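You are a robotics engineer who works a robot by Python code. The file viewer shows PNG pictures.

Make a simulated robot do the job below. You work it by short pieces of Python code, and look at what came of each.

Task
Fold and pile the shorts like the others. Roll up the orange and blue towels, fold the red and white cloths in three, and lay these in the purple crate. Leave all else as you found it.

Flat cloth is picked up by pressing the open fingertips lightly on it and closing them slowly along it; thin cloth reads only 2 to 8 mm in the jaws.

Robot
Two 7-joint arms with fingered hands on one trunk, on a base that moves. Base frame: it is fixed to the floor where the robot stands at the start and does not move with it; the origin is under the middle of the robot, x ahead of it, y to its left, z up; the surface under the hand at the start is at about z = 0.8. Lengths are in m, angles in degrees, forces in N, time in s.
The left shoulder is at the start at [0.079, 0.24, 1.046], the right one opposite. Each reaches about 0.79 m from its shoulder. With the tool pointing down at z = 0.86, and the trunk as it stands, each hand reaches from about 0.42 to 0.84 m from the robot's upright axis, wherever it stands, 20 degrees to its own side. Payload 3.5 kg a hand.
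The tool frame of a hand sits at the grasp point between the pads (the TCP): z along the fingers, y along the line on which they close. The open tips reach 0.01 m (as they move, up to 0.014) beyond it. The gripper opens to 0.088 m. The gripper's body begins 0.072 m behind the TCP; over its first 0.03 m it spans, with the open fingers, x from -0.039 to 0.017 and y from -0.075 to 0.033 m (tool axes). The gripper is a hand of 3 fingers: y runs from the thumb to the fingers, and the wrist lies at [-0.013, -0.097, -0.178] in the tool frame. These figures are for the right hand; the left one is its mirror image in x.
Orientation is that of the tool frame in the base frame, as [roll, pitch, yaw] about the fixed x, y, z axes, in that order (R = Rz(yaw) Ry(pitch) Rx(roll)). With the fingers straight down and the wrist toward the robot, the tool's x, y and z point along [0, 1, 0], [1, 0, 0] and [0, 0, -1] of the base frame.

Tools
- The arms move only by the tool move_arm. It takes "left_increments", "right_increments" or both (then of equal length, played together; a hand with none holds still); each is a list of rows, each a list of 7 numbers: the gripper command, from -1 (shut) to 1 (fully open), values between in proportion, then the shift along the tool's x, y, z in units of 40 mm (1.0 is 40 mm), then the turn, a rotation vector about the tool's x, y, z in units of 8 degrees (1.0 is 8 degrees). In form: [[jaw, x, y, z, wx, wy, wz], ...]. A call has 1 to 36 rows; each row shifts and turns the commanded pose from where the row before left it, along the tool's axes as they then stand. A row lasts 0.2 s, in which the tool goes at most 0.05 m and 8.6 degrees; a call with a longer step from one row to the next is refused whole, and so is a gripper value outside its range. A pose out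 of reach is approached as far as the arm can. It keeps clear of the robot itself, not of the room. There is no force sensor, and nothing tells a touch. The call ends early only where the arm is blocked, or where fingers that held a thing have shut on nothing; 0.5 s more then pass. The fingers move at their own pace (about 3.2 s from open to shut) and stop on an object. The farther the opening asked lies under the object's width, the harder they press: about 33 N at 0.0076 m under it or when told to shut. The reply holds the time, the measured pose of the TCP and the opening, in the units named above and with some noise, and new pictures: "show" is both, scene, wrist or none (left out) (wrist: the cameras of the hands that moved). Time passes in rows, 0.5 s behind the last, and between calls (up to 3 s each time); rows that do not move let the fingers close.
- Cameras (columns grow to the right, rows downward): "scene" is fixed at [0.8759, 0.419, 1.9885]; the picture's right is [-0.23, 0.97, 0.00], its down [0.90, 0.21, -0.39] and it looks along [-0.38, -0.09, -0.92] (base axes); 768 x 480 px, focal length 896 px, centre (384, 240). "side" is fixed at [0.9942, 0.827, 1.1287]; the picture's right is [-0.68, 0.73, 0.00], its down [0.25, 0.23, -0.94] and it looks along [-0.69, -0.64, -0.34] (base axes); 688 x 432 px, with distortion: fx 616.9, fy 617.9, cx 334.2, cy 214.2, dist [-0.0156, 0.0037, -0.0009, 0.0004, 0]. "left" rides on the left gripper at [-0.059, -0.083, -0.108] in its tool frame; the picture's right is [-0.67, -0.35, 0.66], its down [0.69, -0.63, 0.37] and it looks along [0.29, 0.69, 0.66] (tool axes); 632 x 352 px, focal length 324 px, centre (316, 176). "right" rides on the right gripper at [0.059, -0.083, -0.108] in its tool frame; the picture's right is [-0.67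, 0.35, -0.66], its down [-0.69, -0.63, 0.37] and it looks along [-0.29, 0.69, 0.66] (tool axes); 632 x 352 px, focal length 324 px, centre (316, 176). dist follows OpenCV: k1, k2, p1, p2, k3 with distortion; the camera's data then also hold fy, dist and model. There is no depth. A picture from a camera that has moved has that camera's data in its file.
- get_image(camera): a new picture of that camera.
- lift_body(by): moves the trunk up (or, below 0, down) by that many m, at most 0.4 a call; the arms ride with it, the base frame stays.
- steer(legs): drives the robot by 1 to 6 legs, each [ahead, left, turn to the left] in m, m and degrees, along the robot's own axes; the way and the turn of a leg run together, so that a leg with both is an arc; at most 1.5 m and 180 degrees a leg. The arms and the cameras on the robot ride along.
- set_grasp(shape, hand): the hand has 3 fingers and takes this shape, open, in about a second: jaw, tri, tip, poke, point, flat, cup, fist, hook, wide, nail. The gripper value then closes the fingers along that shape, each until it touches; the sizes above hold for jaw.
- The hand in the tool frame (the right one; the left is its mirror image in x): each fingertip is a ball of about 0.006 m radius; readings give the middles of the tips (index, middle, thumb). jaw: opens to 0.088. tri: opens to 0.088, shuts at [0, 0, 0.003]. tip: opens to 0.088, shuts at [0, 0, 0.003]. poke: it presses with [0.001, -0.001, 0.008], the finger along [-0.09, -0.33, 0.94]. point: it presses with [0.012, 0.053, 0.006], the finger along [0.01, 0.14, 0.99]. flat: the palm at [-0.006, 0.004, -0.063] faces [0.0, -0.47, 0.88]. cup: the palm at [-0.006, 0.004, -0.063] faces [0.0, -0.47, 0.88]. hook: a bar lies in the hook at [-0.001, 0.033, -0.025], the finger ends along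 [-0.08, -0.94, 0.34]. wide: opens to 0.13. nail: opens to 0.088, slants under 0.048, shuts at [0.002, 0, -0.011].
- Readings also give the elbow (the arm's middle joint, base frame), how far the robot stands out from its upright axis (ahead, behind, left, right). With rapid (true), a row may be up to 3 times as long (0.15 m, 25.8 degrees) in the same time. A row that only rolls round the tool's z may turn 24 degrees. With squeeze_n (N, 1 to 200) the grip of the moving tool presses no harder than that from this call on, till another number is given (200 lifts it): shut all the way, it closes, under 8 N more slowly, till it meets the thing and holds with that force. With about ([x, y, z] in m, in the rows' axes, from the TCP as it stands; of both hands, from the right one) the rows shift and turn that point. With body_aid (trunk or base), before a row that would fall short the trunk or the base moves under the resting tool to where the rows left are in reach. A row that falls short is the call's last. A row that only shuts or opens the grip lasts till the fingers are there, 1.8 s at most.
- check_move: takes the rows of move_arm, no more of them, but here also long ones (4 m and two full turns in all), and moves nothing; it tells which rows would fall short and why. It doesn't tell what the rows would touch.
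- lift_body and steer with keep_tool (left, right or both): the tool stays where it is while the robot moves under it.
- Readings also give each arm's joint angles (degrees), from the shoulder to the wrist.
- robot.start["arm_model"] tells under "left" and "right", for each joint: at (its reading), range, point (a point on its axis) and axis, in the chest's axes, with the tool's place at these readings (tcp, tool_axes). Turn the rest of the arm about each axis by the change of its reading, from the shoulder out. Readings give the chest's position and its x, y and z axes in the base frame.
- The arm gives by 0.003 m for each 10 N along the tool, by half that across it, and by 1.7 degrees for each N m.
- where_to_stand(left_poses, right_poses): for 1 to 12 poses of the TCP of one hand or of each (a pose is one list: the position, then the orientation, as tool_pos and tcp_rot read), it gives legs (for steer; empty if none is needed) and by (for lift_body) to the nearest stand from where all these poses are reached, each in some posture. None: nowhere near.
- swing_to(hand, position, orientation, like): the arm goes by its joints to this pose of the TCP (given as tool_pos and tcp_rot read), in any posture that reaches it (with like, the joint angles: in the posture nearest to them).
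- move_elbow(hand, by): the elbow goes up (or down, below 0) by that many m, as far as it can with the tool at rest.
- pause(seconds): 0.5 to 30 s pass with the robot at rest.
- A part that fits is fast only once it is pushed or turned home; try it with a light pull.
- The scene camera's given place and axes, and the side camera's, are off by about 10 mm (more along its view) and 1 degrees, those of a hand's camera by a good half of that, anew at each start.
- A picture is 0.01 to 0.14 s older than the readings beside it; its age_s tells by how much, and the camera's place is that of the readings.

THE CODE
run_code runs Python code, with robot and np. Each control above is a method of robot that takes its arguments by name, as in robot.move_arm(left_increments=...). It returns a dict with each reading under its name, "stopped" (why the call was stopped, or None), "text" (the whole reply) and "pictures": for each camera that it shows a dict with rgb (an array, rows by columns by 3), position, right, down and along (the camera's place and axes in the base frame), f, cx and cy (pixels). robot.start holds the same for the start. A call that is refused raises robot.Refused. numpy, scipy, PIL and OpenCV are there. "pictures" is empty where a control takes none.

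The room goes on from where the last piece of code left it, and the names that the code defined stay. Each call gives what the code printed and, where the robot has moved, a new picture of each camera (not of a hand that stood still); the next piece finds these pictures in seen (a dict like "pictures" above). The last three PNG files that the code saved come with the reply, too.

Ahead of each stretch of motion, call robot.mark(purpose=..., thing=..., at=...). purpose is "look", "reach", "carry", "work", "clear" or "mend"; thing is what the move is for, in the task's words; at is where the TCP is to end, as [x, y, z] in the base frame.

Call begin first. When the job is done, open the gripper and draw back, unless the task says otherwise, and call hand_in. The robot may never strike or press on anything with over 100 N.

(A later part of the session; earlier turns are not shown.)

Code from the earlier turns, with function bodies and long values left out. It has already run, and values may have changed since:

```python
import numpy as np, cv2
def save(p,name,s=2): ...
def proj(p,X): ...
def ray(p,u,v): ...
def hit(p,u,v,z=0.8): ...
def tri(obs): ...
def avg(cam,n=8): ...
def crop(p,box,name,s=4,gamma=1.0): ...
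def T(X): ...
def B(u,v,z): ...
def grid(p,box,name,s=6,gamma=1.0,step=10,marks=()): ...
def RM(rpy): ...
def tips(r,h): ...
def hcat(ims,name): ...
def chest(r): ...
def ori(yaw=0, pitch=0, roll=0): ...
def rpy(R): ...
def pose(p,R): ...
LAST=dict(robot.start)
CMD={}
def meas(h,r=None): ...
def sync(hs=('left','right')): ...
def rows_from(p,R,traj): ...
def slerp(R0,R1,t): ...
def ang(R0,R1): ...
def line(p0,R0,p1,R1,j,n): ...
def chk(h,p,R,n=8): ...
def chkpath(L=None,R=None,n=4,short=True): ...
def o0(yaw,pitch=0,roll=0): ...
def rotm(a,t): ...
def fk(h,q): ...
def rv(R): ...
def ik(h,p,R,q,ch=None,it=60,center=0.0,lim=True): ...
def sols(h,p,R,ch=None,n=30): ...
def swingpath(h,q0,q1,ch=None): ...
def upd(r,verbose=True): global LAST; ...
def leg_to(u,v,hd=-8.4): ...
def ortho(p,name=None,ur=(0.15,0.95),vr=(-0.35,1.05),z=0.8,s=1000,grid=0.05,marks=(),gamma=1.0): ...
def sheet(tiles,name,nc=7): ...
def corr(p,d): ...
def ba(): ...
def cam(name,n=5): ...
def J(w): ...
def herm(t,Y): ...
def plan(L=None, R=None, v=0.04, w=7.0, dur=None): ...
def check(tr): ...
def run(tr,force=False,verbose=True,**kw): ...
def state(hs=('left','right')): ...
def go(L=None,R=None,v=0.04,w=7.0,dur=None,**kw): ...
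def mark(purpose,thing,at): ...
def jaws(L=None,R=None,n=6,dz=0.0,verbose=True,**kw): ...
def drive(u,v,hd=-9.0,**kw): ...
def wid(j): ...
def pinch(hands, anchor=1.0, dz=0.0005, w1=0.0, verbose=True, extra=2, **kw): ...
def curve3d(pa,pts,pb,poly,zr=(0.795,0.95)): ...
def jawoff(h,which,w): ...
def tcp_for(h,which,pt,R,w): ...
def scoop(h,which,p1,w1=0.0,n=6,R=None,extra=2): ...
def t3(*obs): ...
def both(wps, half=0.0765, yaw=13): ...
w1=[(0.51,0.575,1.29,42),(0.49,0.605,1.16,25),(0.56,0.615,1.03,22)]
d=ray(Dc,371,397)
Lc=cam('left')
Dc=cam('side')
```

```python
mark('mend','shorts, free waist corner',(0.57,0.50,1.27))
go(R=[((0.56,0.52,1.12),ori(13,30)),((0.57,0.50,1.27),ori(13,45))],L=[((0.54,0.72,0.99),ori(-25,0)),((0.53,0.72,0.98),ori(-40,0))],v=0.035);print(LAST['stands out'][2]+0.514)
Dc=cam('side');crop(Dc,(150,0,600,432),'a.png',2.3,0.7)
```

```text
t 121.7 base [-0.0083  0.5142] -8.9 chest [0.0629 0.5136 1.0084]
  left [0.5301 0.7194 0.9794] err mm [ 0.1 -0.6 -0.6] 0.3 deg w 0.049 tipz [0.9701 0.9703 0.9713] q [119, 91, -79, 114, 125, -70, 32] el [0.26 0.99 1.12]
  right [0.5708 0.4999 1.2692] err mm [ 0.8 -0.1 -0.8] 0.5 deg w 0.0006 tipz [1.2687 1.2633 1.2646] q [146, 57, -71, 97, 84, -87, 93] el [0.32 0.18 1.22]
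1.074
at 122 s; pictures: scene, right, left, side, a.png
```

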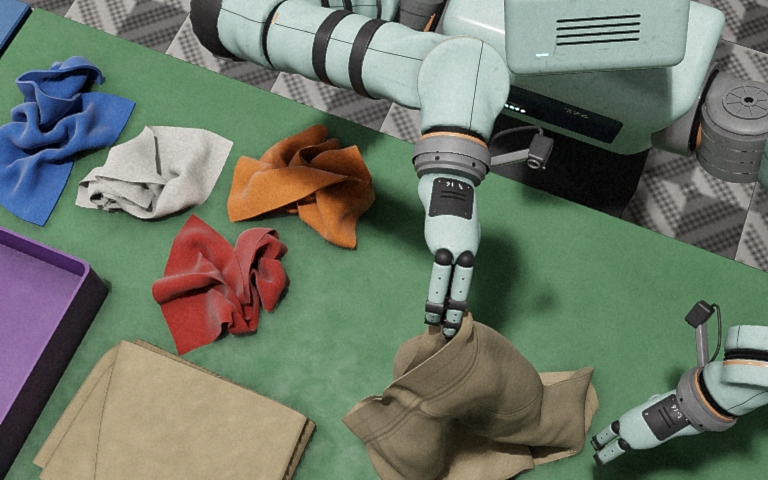

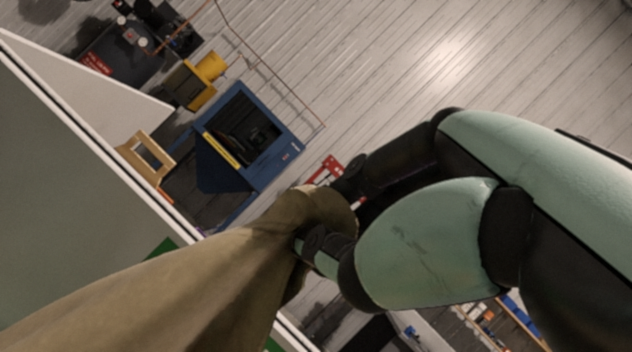

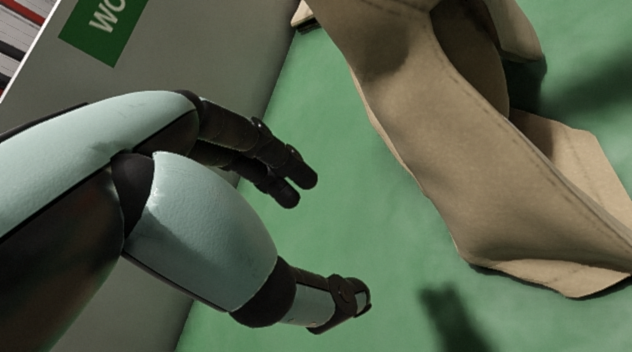

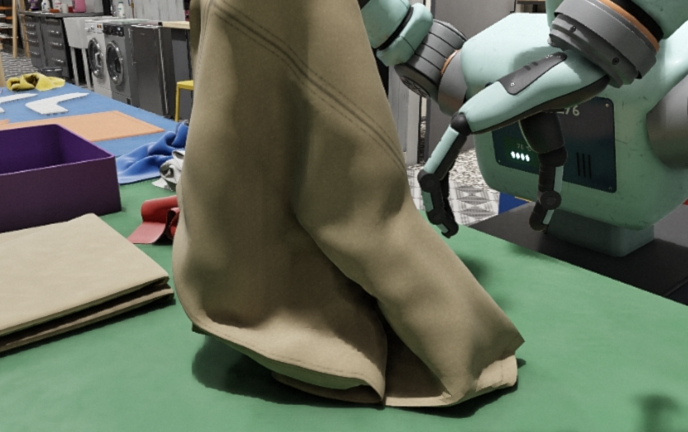

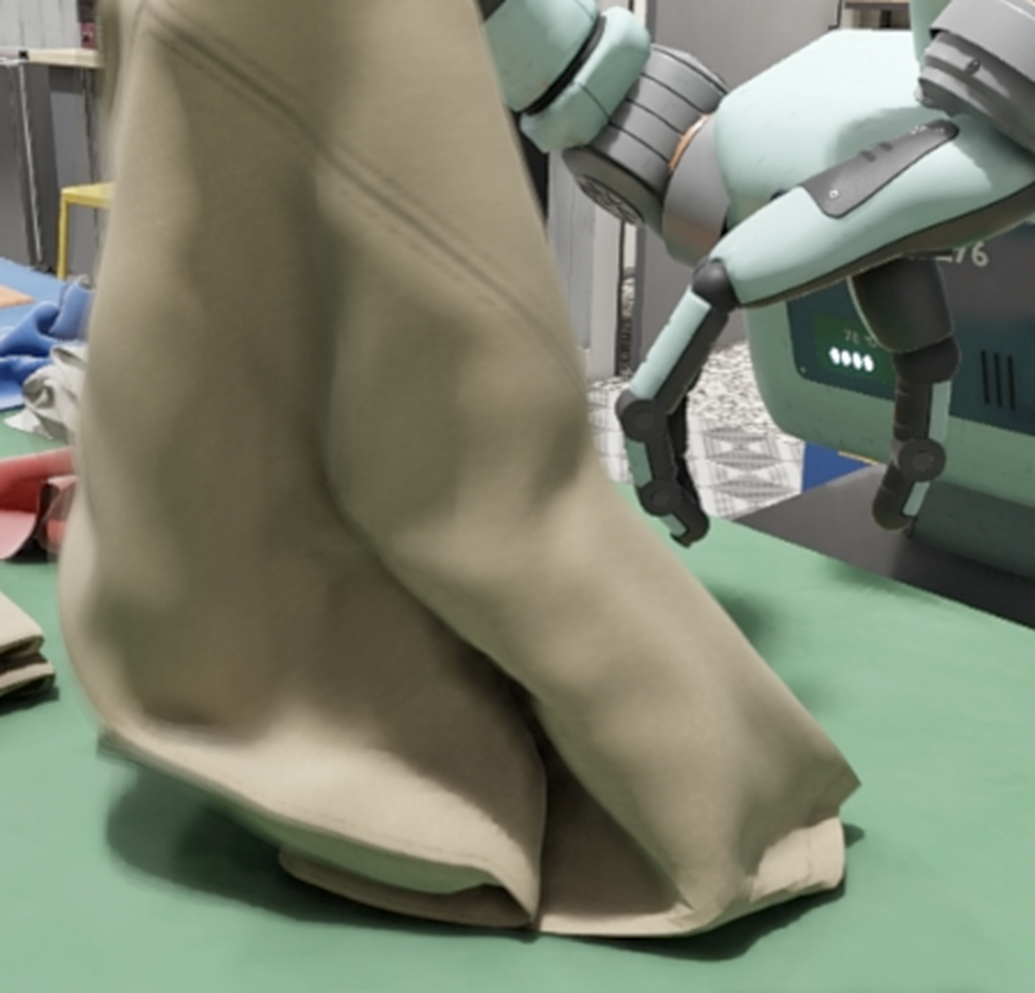

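```python
for yw in (125,115,105):
    tr=plan(R=[((0.51,0.48,1.35),ori(60,55)),((0.45,0.47,1.37),ori(yw,60))],v=0.03,w=6);c=check(tr);print(yw,c[:200])
    if 'short' not in c: break
mark('mend','shorts, free waist corner',(0.45,0.47,1.37));run(tr)
upd(robot.pause(seconds=1.0),False)
Dc=cam('side');crop(Dc,(150,0,600,432),'a.png',2.3,0.7);save(cam('left'),'b.png',1.5)
```

```text
125 every row is in reach
t 130.0 base [-0.0083  0.5142] -8.9 chest [0.0635 0.5136 1.0087]
  right [0.4524 0.4694 1.3691] err mm [ 2.4 -0.6 -0.9] 0.4 deg w 0.0003 tipz [1.3705 1.3631 1.3645] q [130, 24, 16, 35, 164, -127, 16] el [0.39 0.3  1.16]
at 131 s; pictures: scene, right, side, a.png, b.png
```

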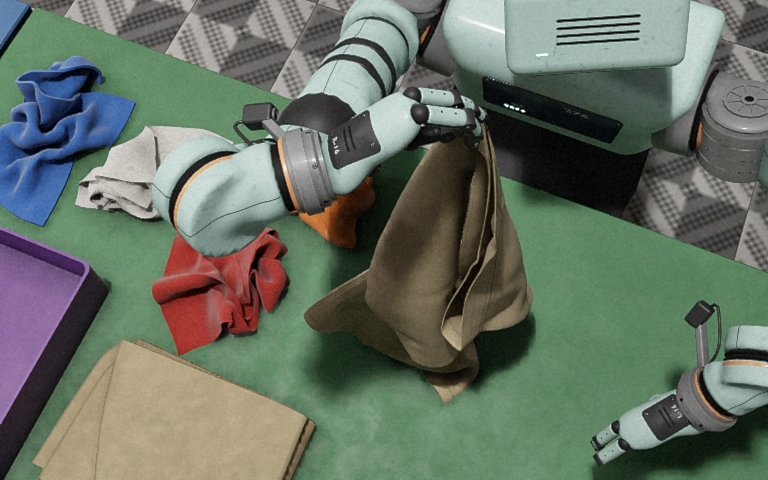

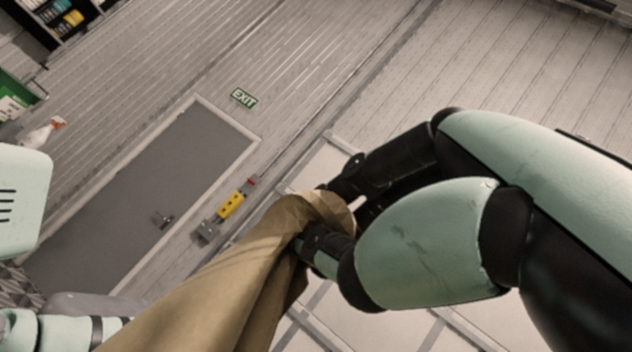

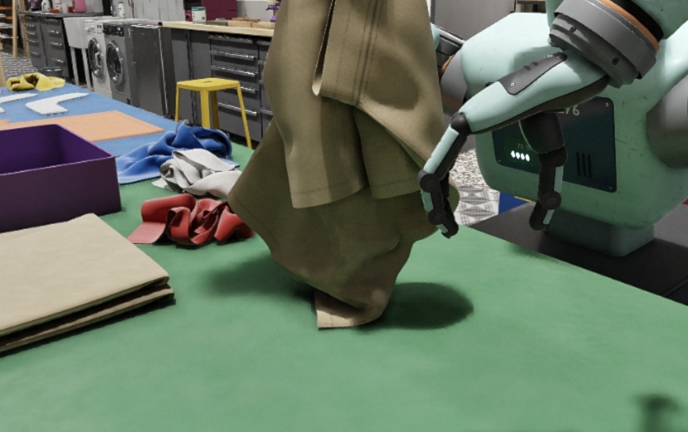

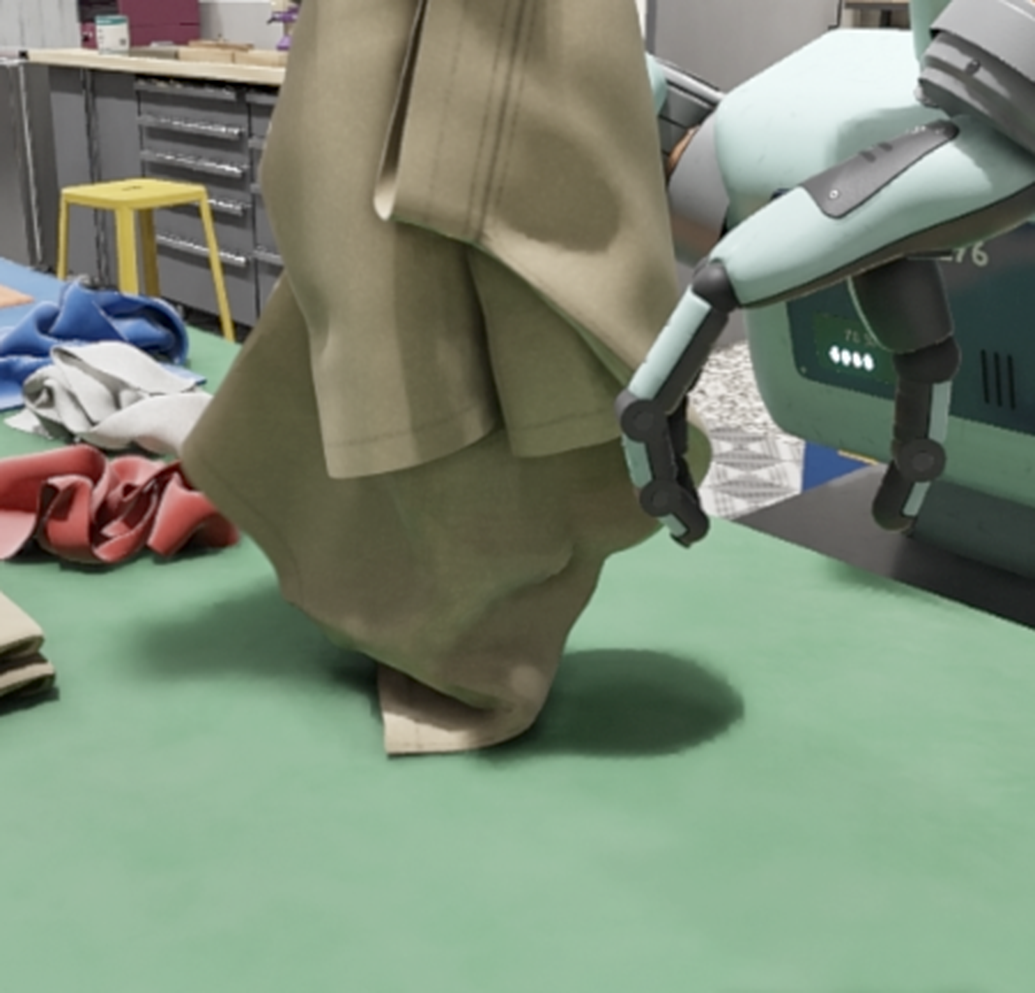

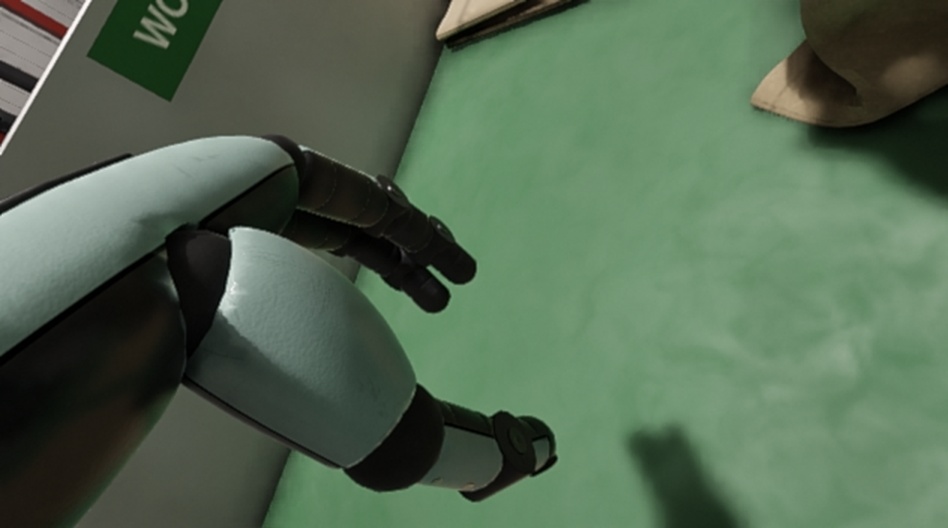

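```python
Dc=cam('side');Sc=cam('scene');hcat([grid(Dc,(280,0,420,160),None,5.5,0.6),grid(Sc,(410,230,540,380),None,5.5,0.6)],'a.png')
```

```text
at 131 s; pictures: a.png
```

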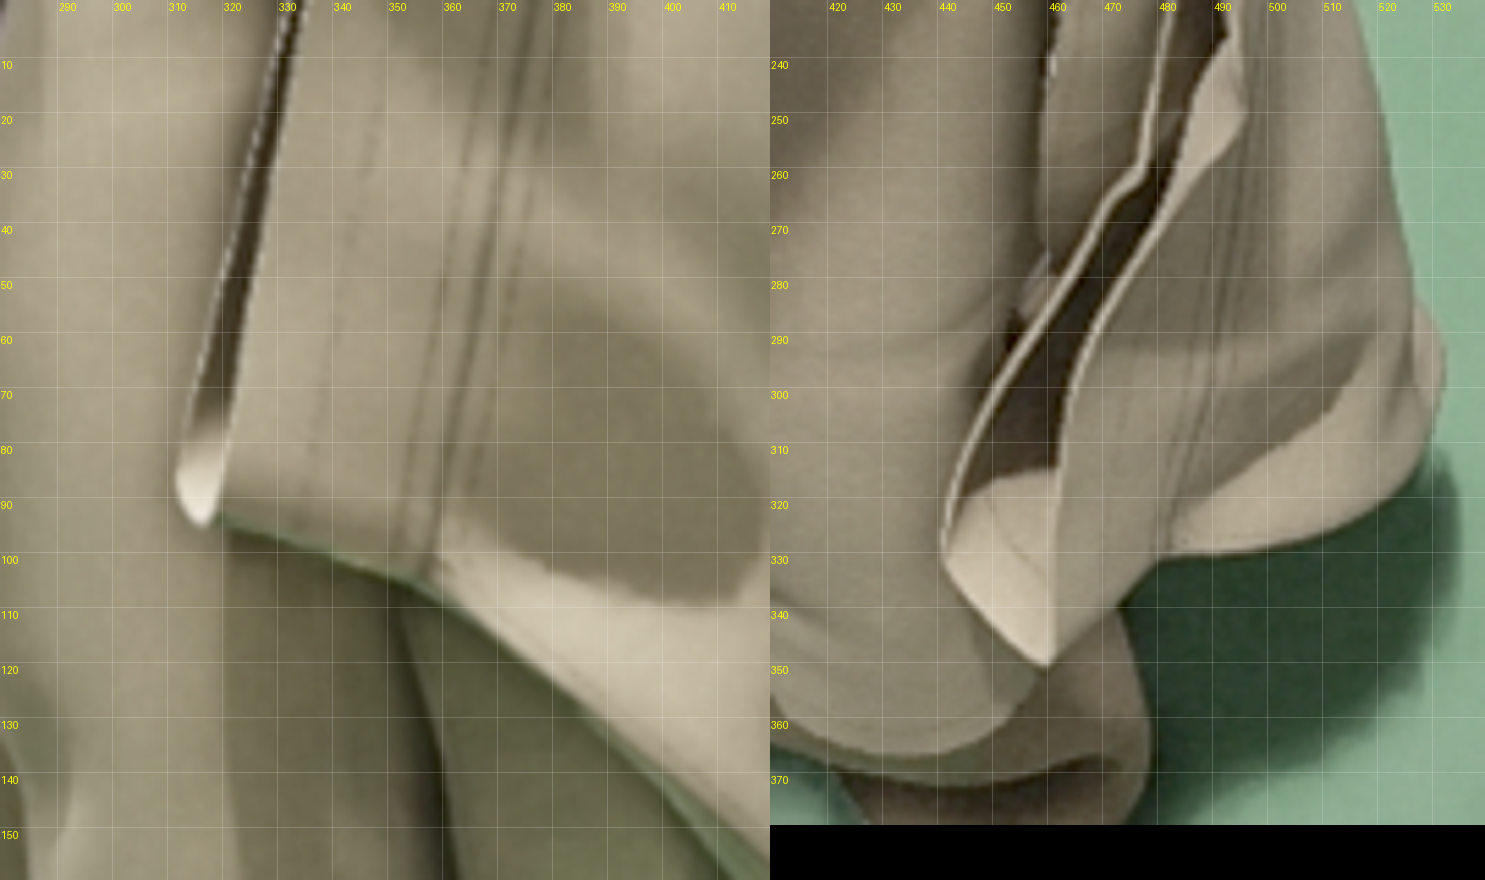

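```python
Bc=t3((Dc,316,95),(Sc,460,350.5));Jc=t3((Dc,357,106),(Sc,481,331));t3((Dc,311.5,87),(Sc,441,330))
curve3d(Dc,[(380,124),(400,141),(415,155)],Sc,[(481,331),(500,329),(515,325),(526,316),(531,300)],zr=(0.85,1.1))
curve3d(Dc,[(321,75),(326,45),(333,10)],Sc,[(460,350),(461,320),(463,300),(470,285),(480,268),(486,245)],zr=(0.95,1.2))
```

```text
[0.5268 0.517  1.0411] [[1.8, -0.5], [-1.3, 0.9]]
[0.4922 0.5316 1.0286] [[0.2, -0.1], [-0.2, 0.1]]
[0.5128 0.4904 1.0438] [[0.9, -0.2], [-0.7, 0.5]]
(380, 124) [0.4787 0.5485 1.0125] 0.7
(400, 141) [0.4647 0.5612 0.9965] 0.8
(415, 155) [0.4508 0.5678 0.982 ] 0.4
(321, 75) [0.5221 0.5162 1.058 ] 0.4
(326, 45) [0.5098 0.5083 1.083 ] 1.5
(333, 10) [0.5009 0.5078 1.113 ] 1.8
at 131 s; pictures: none, as the robot has not moved
```

```python
RL=ori(-72,0,-65);zt=T(RL[:,2]);print(zt,T(RL[:,1]))
G=np.array([0.511,0.512,1.048]);pre=G-0.055*zt
tr=plan(L=[((0.59,0.64,1.05),ori(-58,0,-30),J(0.05)),(pre+[0.01,0.012,0],ori(-70,0,-62)),(pre,RL)],v=0.03);print(check(tr))
print(check(plan(L=[((0.59,0.64,1.05),ori(-58,0,-30),J(0.05)),(pre,RL),(G,)])))
mark('reach','shorts, free waist corner',G);run(tr);print(LAST['stands out'][2]+0.514)
Dc=cam('side');Sc=cam('scene');Lc=cam('left');grid(Lc,(200,60,560,352),'a.png',3.4,0.6,step=20,marks=[proj(Lc,B(*Bc)),proj(Lc,B(*Jc)),proj(Lc,B(*G))])
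```

```text
[-0.8619 -0.2801 -0.4226] [ 0.309  -0.9511  0.    ]
every row is in reach
every row is in reach
t 134.6 base [-0.0083  0.5142] -8.9 chest [0.0643 0.5126 1.0084]
  left [0.5614 0.5246 1.0712] err mm [ 3.  -2.8 -0. ] 0.3 deg w 0.049 tipz [1.068  1.0551 1.0648] q [106, 17, 7, 34, 164, -161, 80] el [0.42 0.71 1.02]
0.8140000000000001
at 135 s; pictures: scene, left, side, a.png
```

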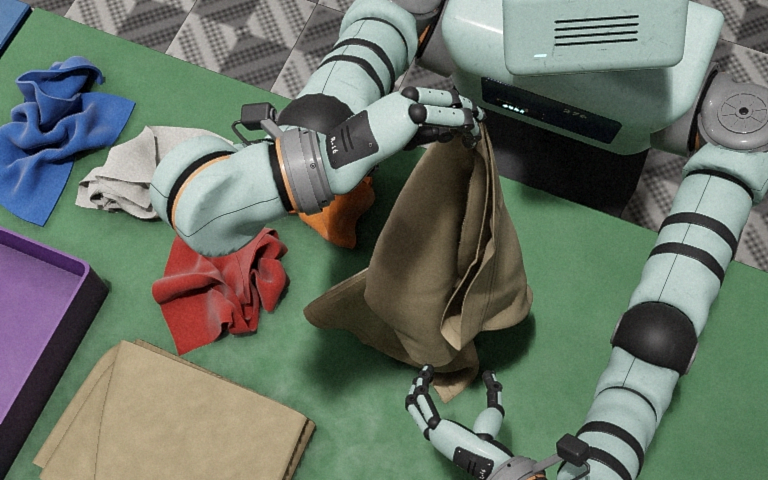

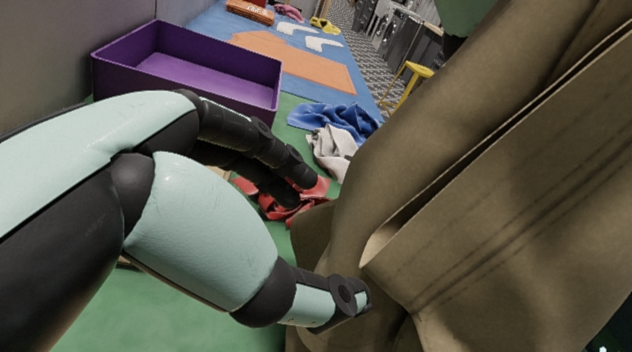

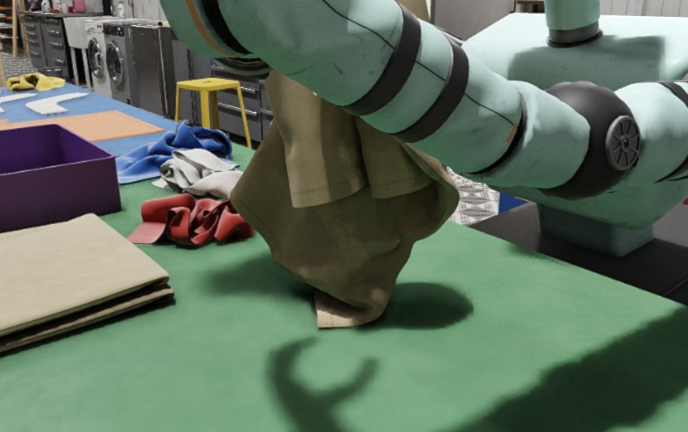

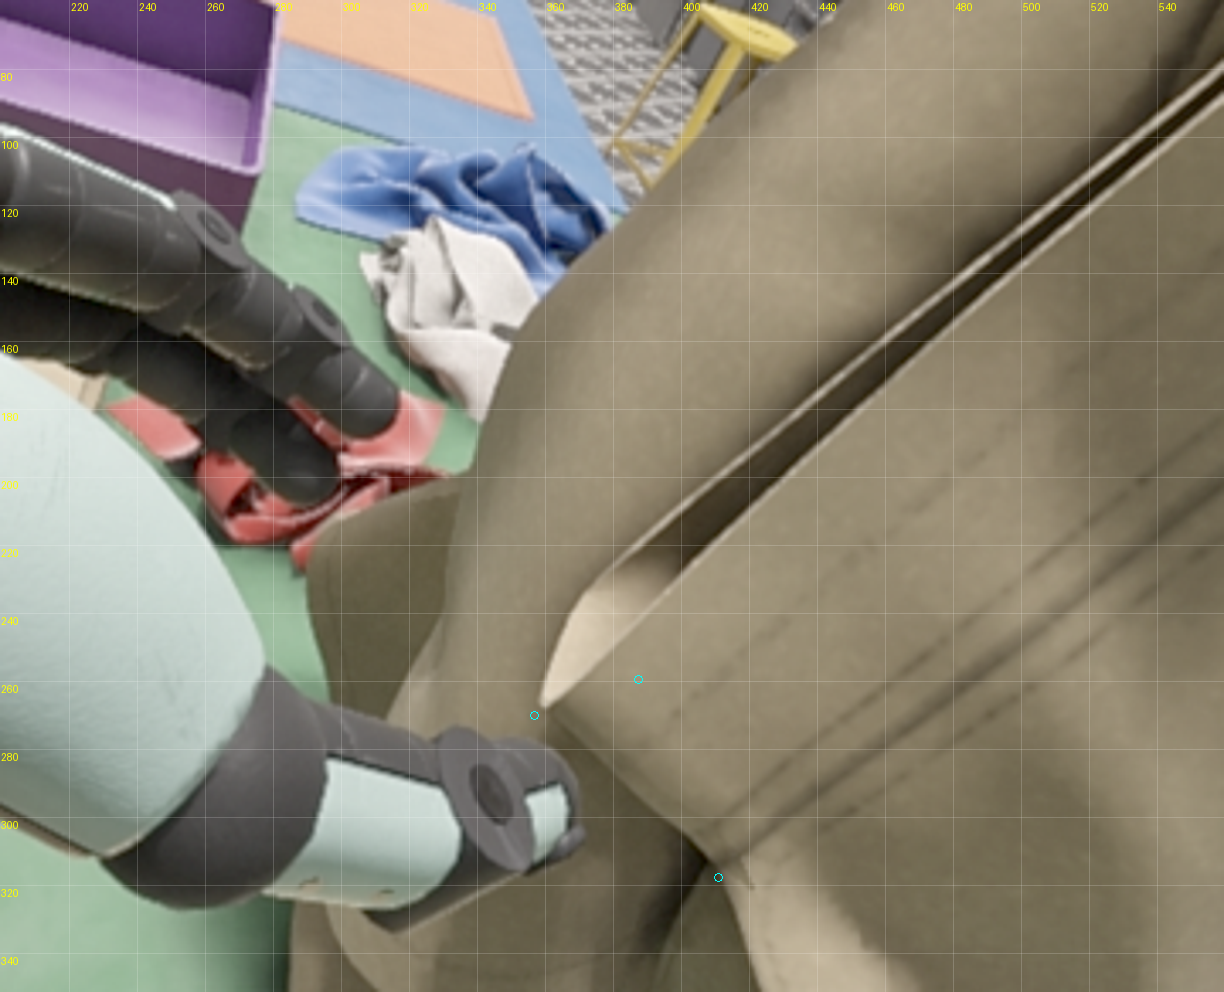

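```python
LCRATE=Lc
mark('reach','shorts, free waist corner',G)
go(L=[((0.506,0.511,1.049),ori(-70,0,-58))],v=0.018,verbose=False)
jaws(L=0,n=2);print(LAST['left_fingertips'])
Lc=cam('left');crop(Lc,(200,60,560,352),'a.png',3,0.6)
```

```text
t 138.7 base [-0.0083  0.5142] -8.9 chest [0.0639 0.5127 1.0089]
  left [0.5068 0.5108 1.048 ] err mm [ 0.8 -0.2 -1. ] 0.2 deg w 0.0102 tipz [1.0461 1.034  1.0442] q [91, 18, -2, 69, 155, -140, 77] el [0.42 0.74 0.94]
[[-0.0061, 0.0083, 0.002], [0.0088, 0.0066, 0.001], [-0.0013, 0.0002, -0.002]]
at 139 s; pictures: scene, left, side, a.png
```

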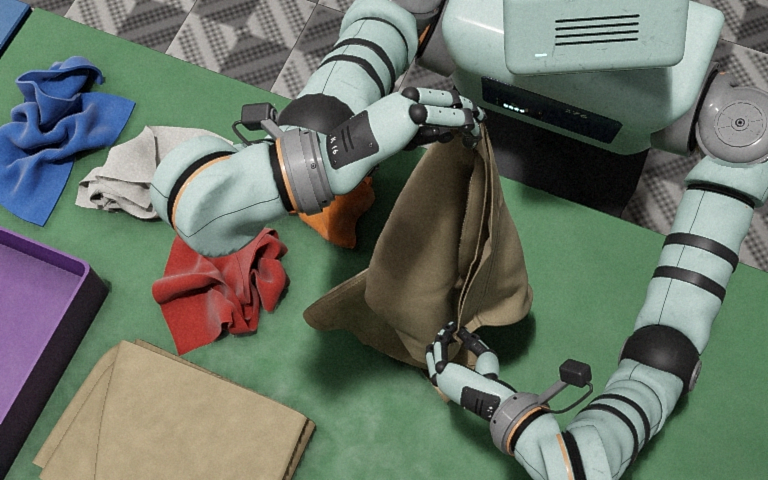

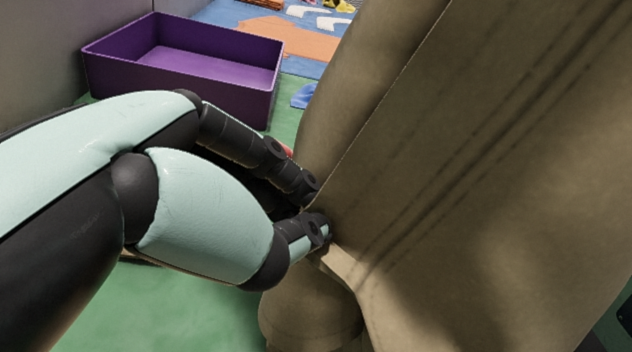

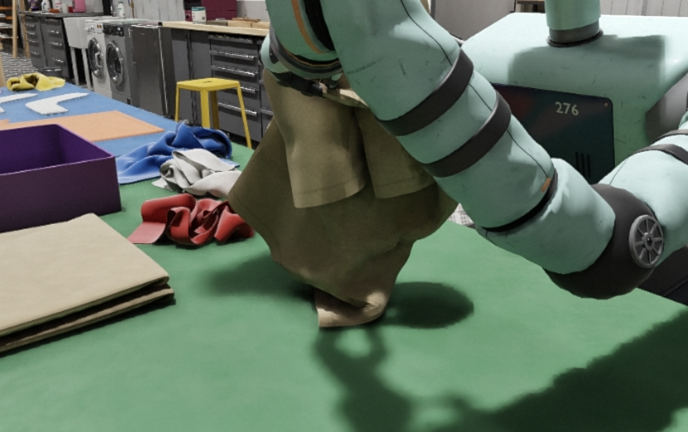

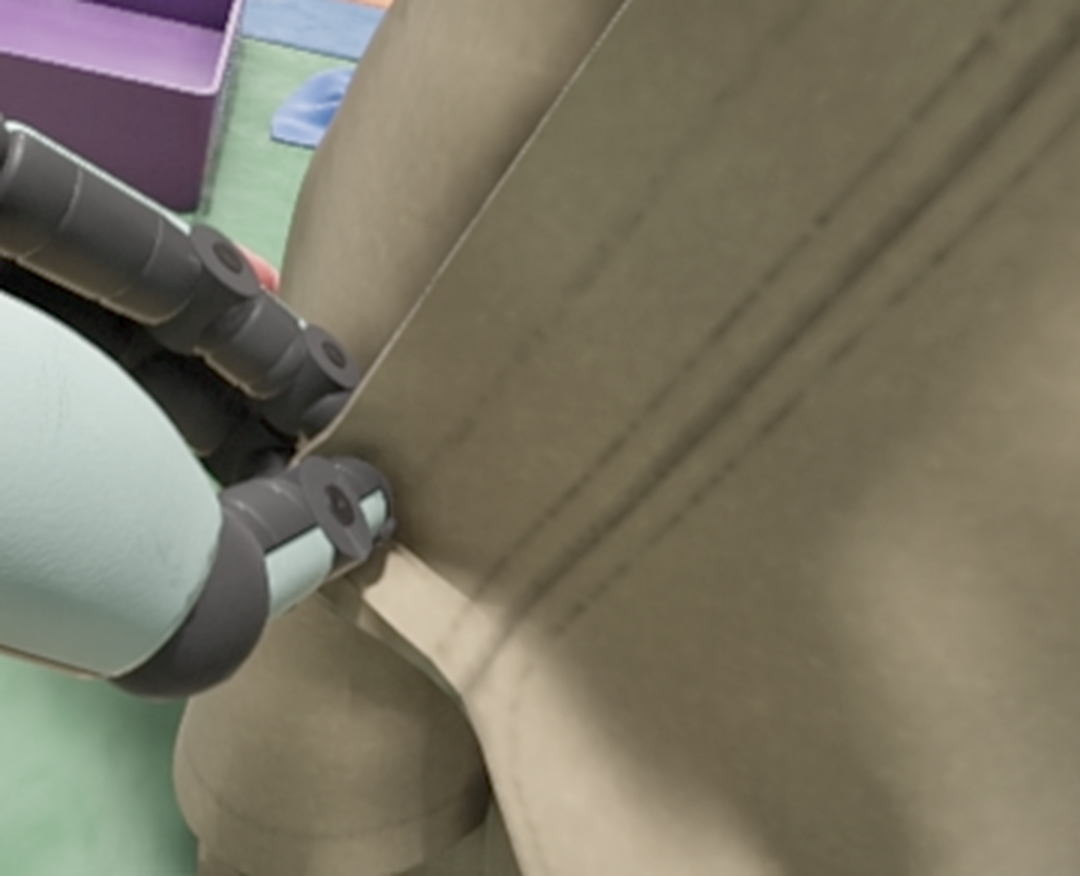

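```python
tr=plan(L=[((0.54,0.66,1.13),ori(-45,15,-25)),((0.55,0.765,1.25),ori(-20,35,-8)),((0.55,0.79,1.33),ori(-10,45,0))],R=[((0.50,0.45,1.355),ori(75,55)),((0.54,0.445,1.34),ori(30,48)),((0.55,0.448,1.33),ori(10,45))],v=0.03,w=6)
mark('mend','shorts, spread by the waistband',(0.55,0.79,1.33));run(tr);print(LAST['stands out'][2]+0.514)
```

```text
t 144.2 base [-0.0083  0.5142] -8.9 chest [0.0621 0.5135 1.0114]
  left [0.5497 0.7903 1.3294] err mm [-0.3  0.3 -0.6] 0.2 deg w 0.0 tipz [1.3266 1.3229 1.3267] q [112, 51, 8, 93, 90, -136, 63] el [0.38 0.87 1.11]
  right [0.5509 0.4491 1.3286] err mm [ 0.9  1.1 -1.4] 0.4 deg w 0.0003 tipz [1.3274 1.3223 1.3243] q [125, 35, -18, 91, 78, -131, 83] el [0.39 0.25 1.14]
0.944
at 144 s; pictures: scene, right, left, side
```

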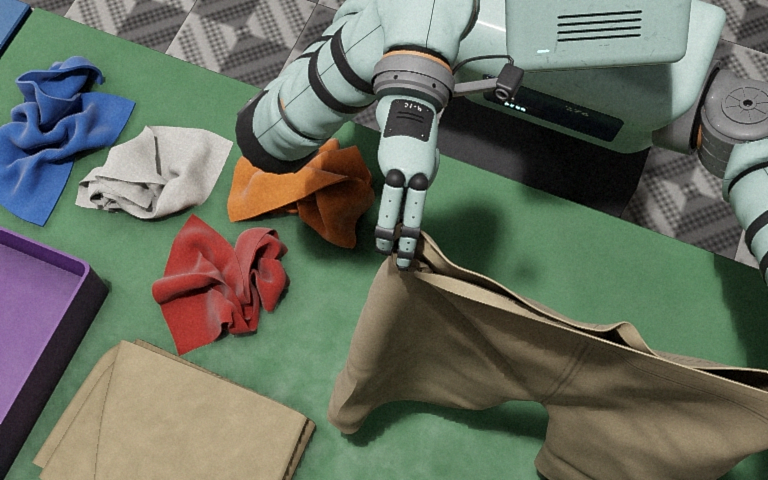

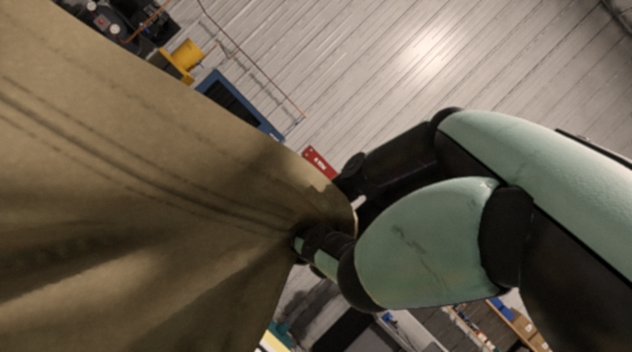

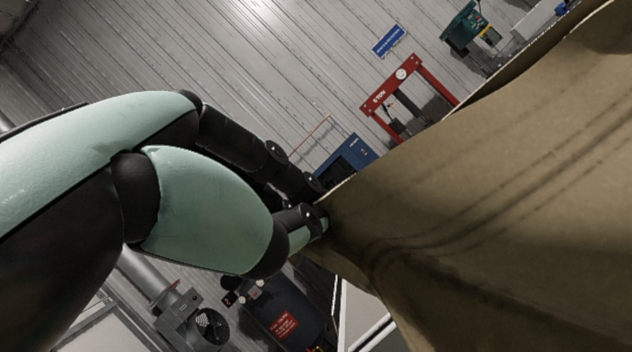

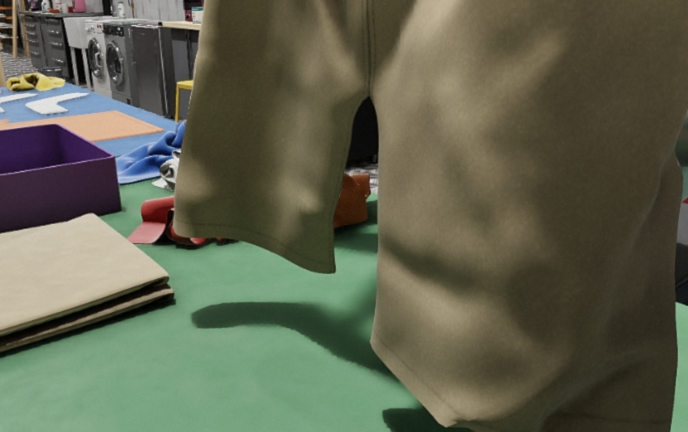

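```python
print(check(plan(L=[((0.46,0.80,1.31),ori(-10,35))],R=[((0.46,0.458,1.31),ori(10,35))])))
mark('mend','shorts, spread flat',(0.25,0.475,1.28))
r=drive(-0.225,0.535)
tr=plan(L=[((0.25,0.82,1.31),ori(-10,35)),((0.255,0.82,1.255),ori(-10,30))],R=[((0.25,0.477,1.30),ori(10,35)),((0.255,0.477,1.24),ori(10,30))],v=0.025)
run(tr)
```

```text
every row is in reach
t 149.7 base [-0.226   0.5318] -8.2 chest [-0.1553  0.5327  1.0109]
  left [0.3297 0.8154 1.3288] err mm [0. 0. 0.] 0.0 deg w 0.0 tipz [1.326  1.3224 1.3261] q [112, 51, 8, 93, 90, -135, 62] el [0.16 0.9  1.11]
  right [0.3352 0.4735 1.3285] err mm [0. 0. 0.] 0.0 deg w 0.0003 tipz [1.3273 1.3222 1.3242] q [125, 35, -18, 91, 78, -131, 82] el [0.18 0.28 1.14]
t 151.9 base [-0.2259  0.5318] -8.2 chest [-0.1552  0.5326  1.0106]
  left [0.2546 0.8197 1.2554] err mm [-0.4 -0.3  0.4] 0.4 deg w 0.0 tipz [1.25   1.2488 1.2525] q [106, 77, -5, 106, 126, -137, 85] el [0.08 0.99 1.11]
  right [0.2547 0.4772 1.2408] err mm [-0.3  0.2  0.8] 0.4 deg w 0.0003 tipz [1.2371 1.2348 1.2362] q [133, 54, -40, 108, 118, -138, 117] el [0.14 0.2  1.19]
at 152 s; pictures: scene, right, left, side
```

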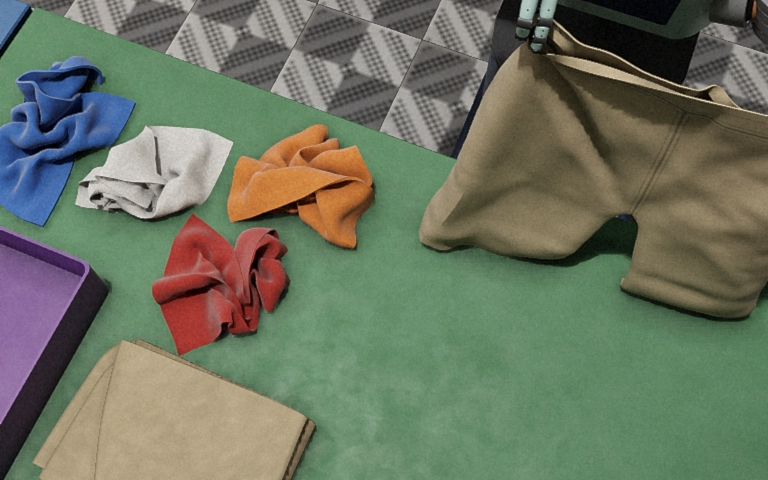

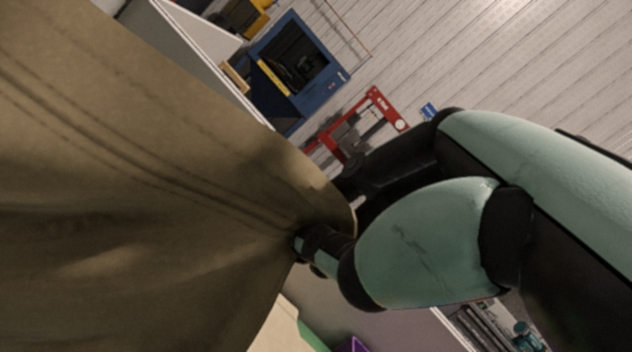

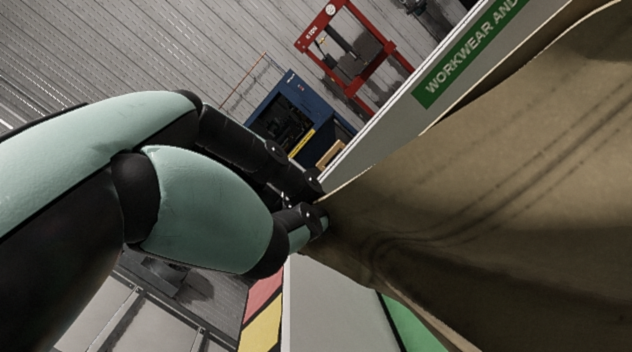

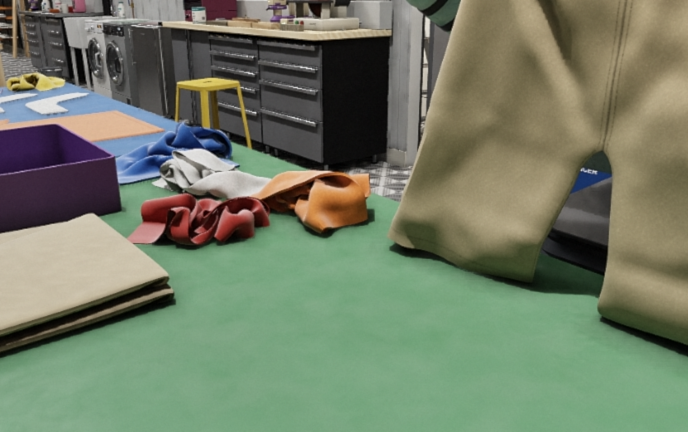

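```python
tr=plan(L=[((0.36,0.82,1.215),ori(-10,30)),((0.46,0.82,1.115),ori(-10,28)),((0.545,0.815,1.025),ori(-10,25))],R=[((0.36,0.477,1.195),ori(10,30)),((0.46,0.477,1.095),ori(10,28)),((0.545,0.477,1.0),ori(10,25))],v=0.03)
mark('mend','shorts, spread flat',(0.545,0.477,1.0));run(tr)
Sc=cam('scene');ortho(Sc,'a.png',(0.15,0.7),(0.25,1.0),0.805,1400)
```

```text
t 155.5 base [-0.2259  0.5318] -8.2 chest [-0.1546  0.5325  1.0114]
  left [0.5449 0.8148 1.025 ] err mm [-0.1 -0.2  0. ] 0.0 deg w 0.0 tipz [1.0186 1.0184 1.022 ] q [84, 40, 1, 73, 62, -91, 28] el [0.17 0.88 0.95]
  right [0.5446 0.4766 1.0003] err mm [-0.4 -0.4  0.3] 0.1 deg w 0.0003 tipz [0.9953 0.9944 0.9956] q [96, 33, -36, 73, 55, -83, 62] el [0.2  0.25 0.99]
at 156 s; pictures: scene, right, left, side, a.png
```

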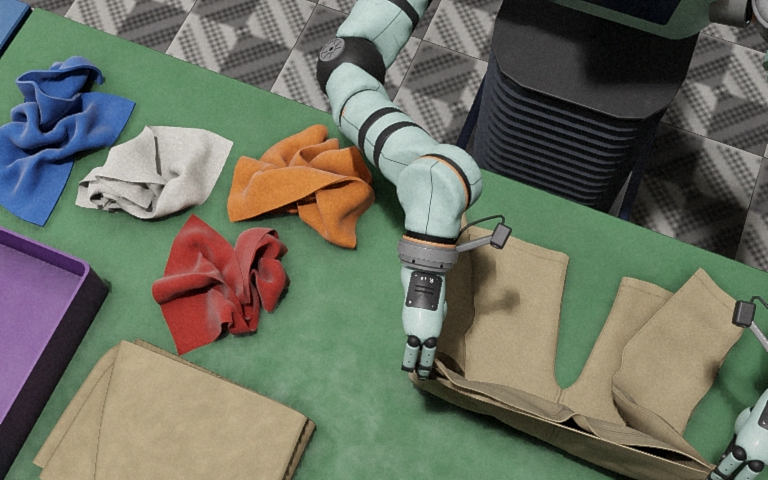

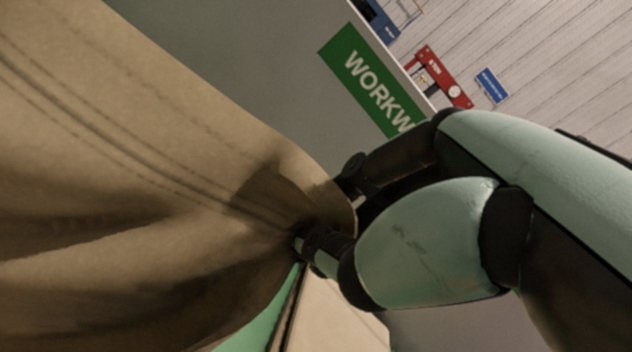

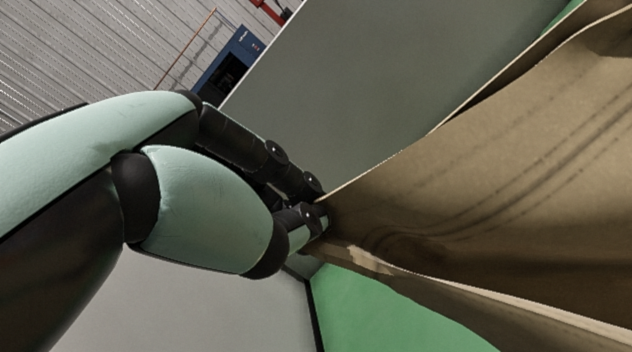

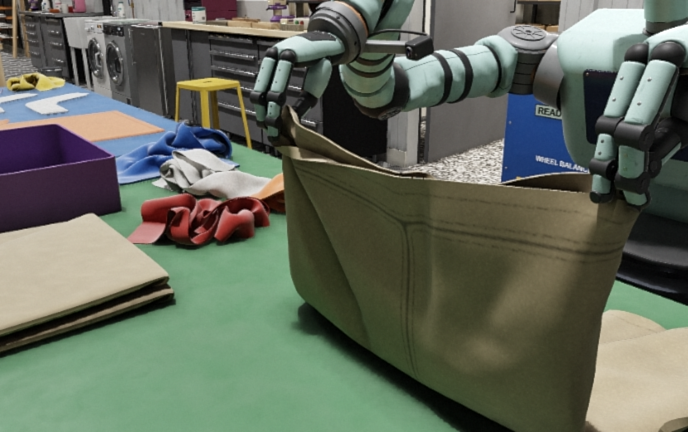

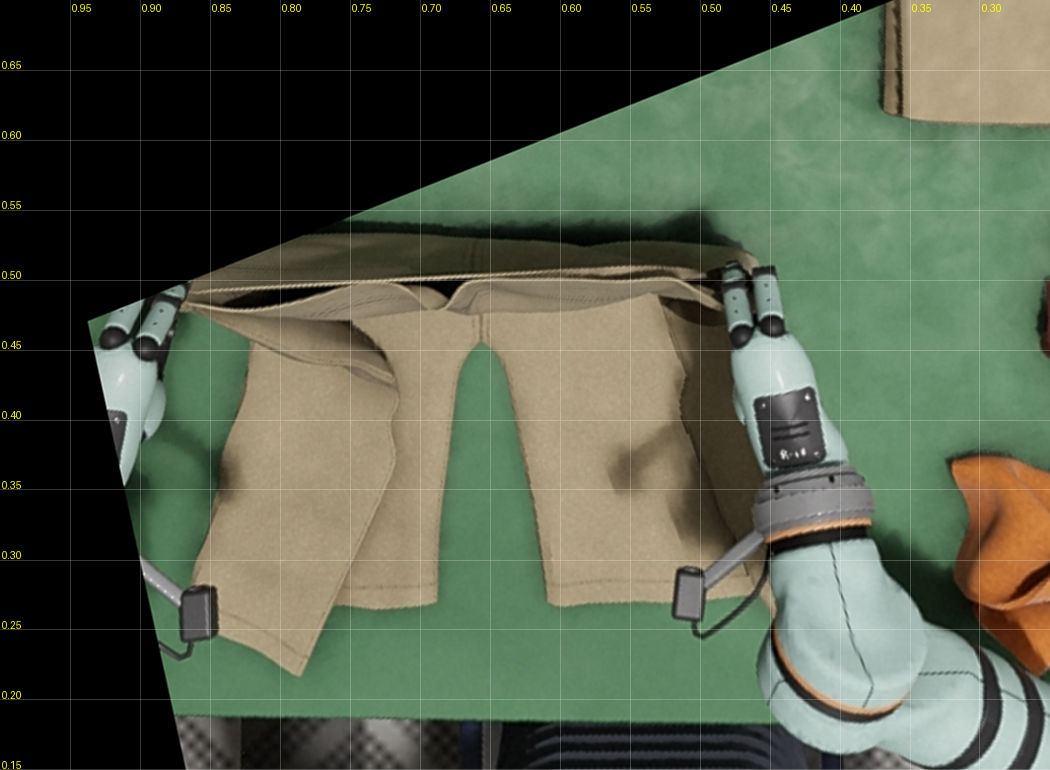

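```python
mark('mend','shorts, spread flat',(0.545,0.477,1.0))
upd(robot.move_elbow(hand='left',by=0.13),False);upd(robot.move_elbow(hand='right',by=0.06),False);state()
C0=dict(CMD);r=drive(-0.02,0.51,keep_tool='both');print(LAST['stands out'][2]+0.51)
```

```text
t 158.8 base [-0.2259  0.5318] -8.2 chest [-0.154   0.5327  1.0103]
  left [0.5445 0.8148 1.0252] err mm [-0.5 -0.2  0.2] 0.0 deg w 0.0 tipz [1.0188 1.0186 1.023 ] q [105, 70, -64, 74, 87, -54, 40] el [0.12 0.96 1.08]
  right [0.5452 0.4771 1.0005] err mm [0.2 0.1 0.5] 0.2 deg w 0.0003 tipz [0.9955 0.9946 0.9958] q [108, 43, -62, 73, 66, -70, 71] el [0.2  0.23 1.06]
t 164.0 base [-0.0235  0.5079] -9.3 chest [0.0465 0.5094 1.011 ]
  left [0.5422 0.8109 1.0257] err mm [0. 0. 0.] 0.0 deg w 0.0 tipz [1.0193 1.0191 1.0235] q [98, 110, -60, 125, 87, -53, 62] el [0.15 1.02 1.11]
  right [0.5407 0.4734 1.0011] err mm [0. 0. 0.] 0.0 deg w 0.0003 tipz [0.9961 0.9952 0.9964] q [112, 54, -64, 122, 80, -106, 116] el [0.37 0.15 1.09]
1.1
at 164 s; pictures: scene, right, left, side
```

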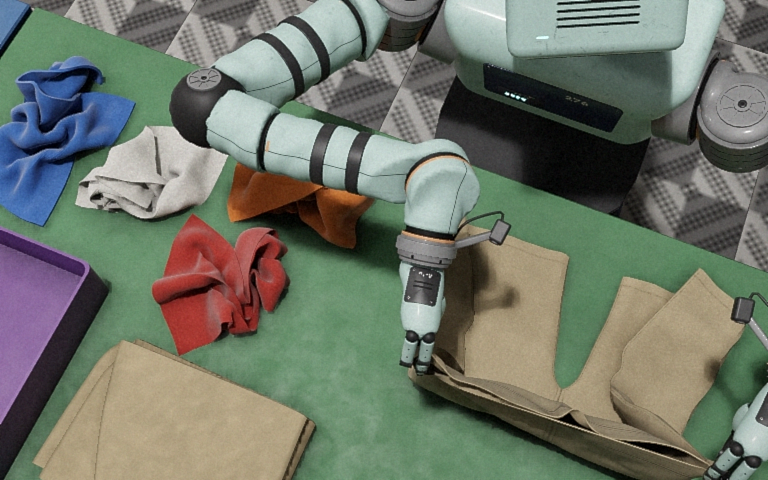

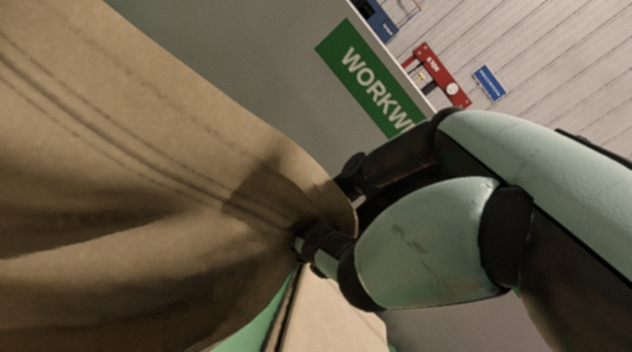

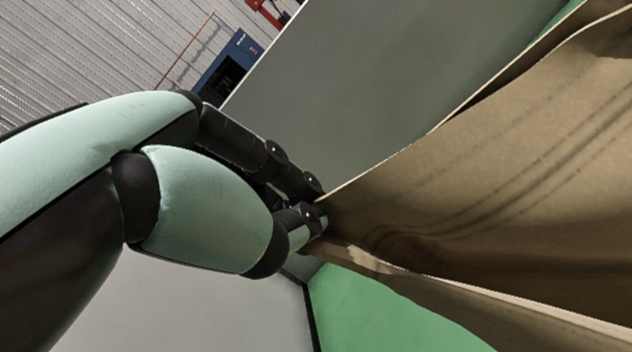

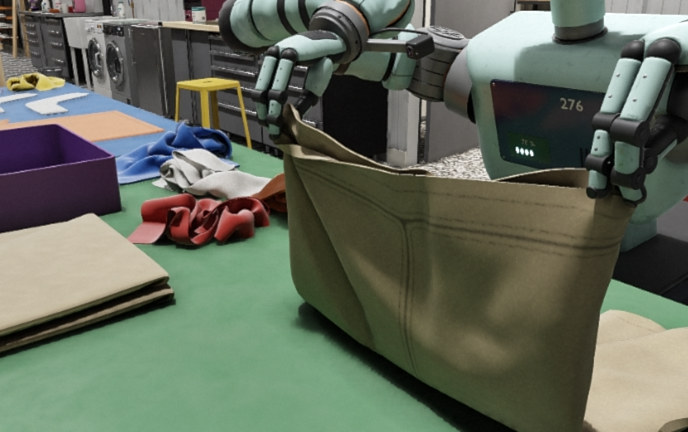

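```python
tr=plan(L=[((0.645,0.815,0.935),ori(-10,15)),((0.728,0.812,0.85),ori(-15,5))],R=[((0.635,0.477,0.905),ori(10,15)),((0.708,0.478,0.82),ori(10,0))],v=0.028)
mark('mend','shorts, spread flat',(0.708,0.478,0.82));run(tr);print(LAST['stands out'][2]+0.508)
Sc=cam('scene');Rc=cam('right');hcat([ortho(Sc,None,(0.15,0.85),(0.3,0.95),0.806,1100),ortho(Rc,None,(0.15,0.85),(0.3,0.95),0.806,1100)],'a.png')
```

```text
t 167.6 base [-0.0235  0.5079] -9.3 chest [0.0477 0.5093 1.0112]
  left [0.7292 0.8113 0.8505] err mm [ 1.2 -0.7  0.5] 0.2 deg w 0.0 tipz [0.8406 0.8431 0.847 ] q [93, 66, -68, 67, 100, -56, 25] el [0.34 0.93 1.02]
  right [0.7082 0.4774 0.8203] err mm [ 0.2 -0.6  0.3] 0.2 deg w 0.0003 tipz [0.8096 0.815  0.8149] q [100, 31, -66, 61, 79, -76, 67] el [0.4  0.25 0.99]
0.998
at 168 s; pictures: scene, right, left, side, a.png
```

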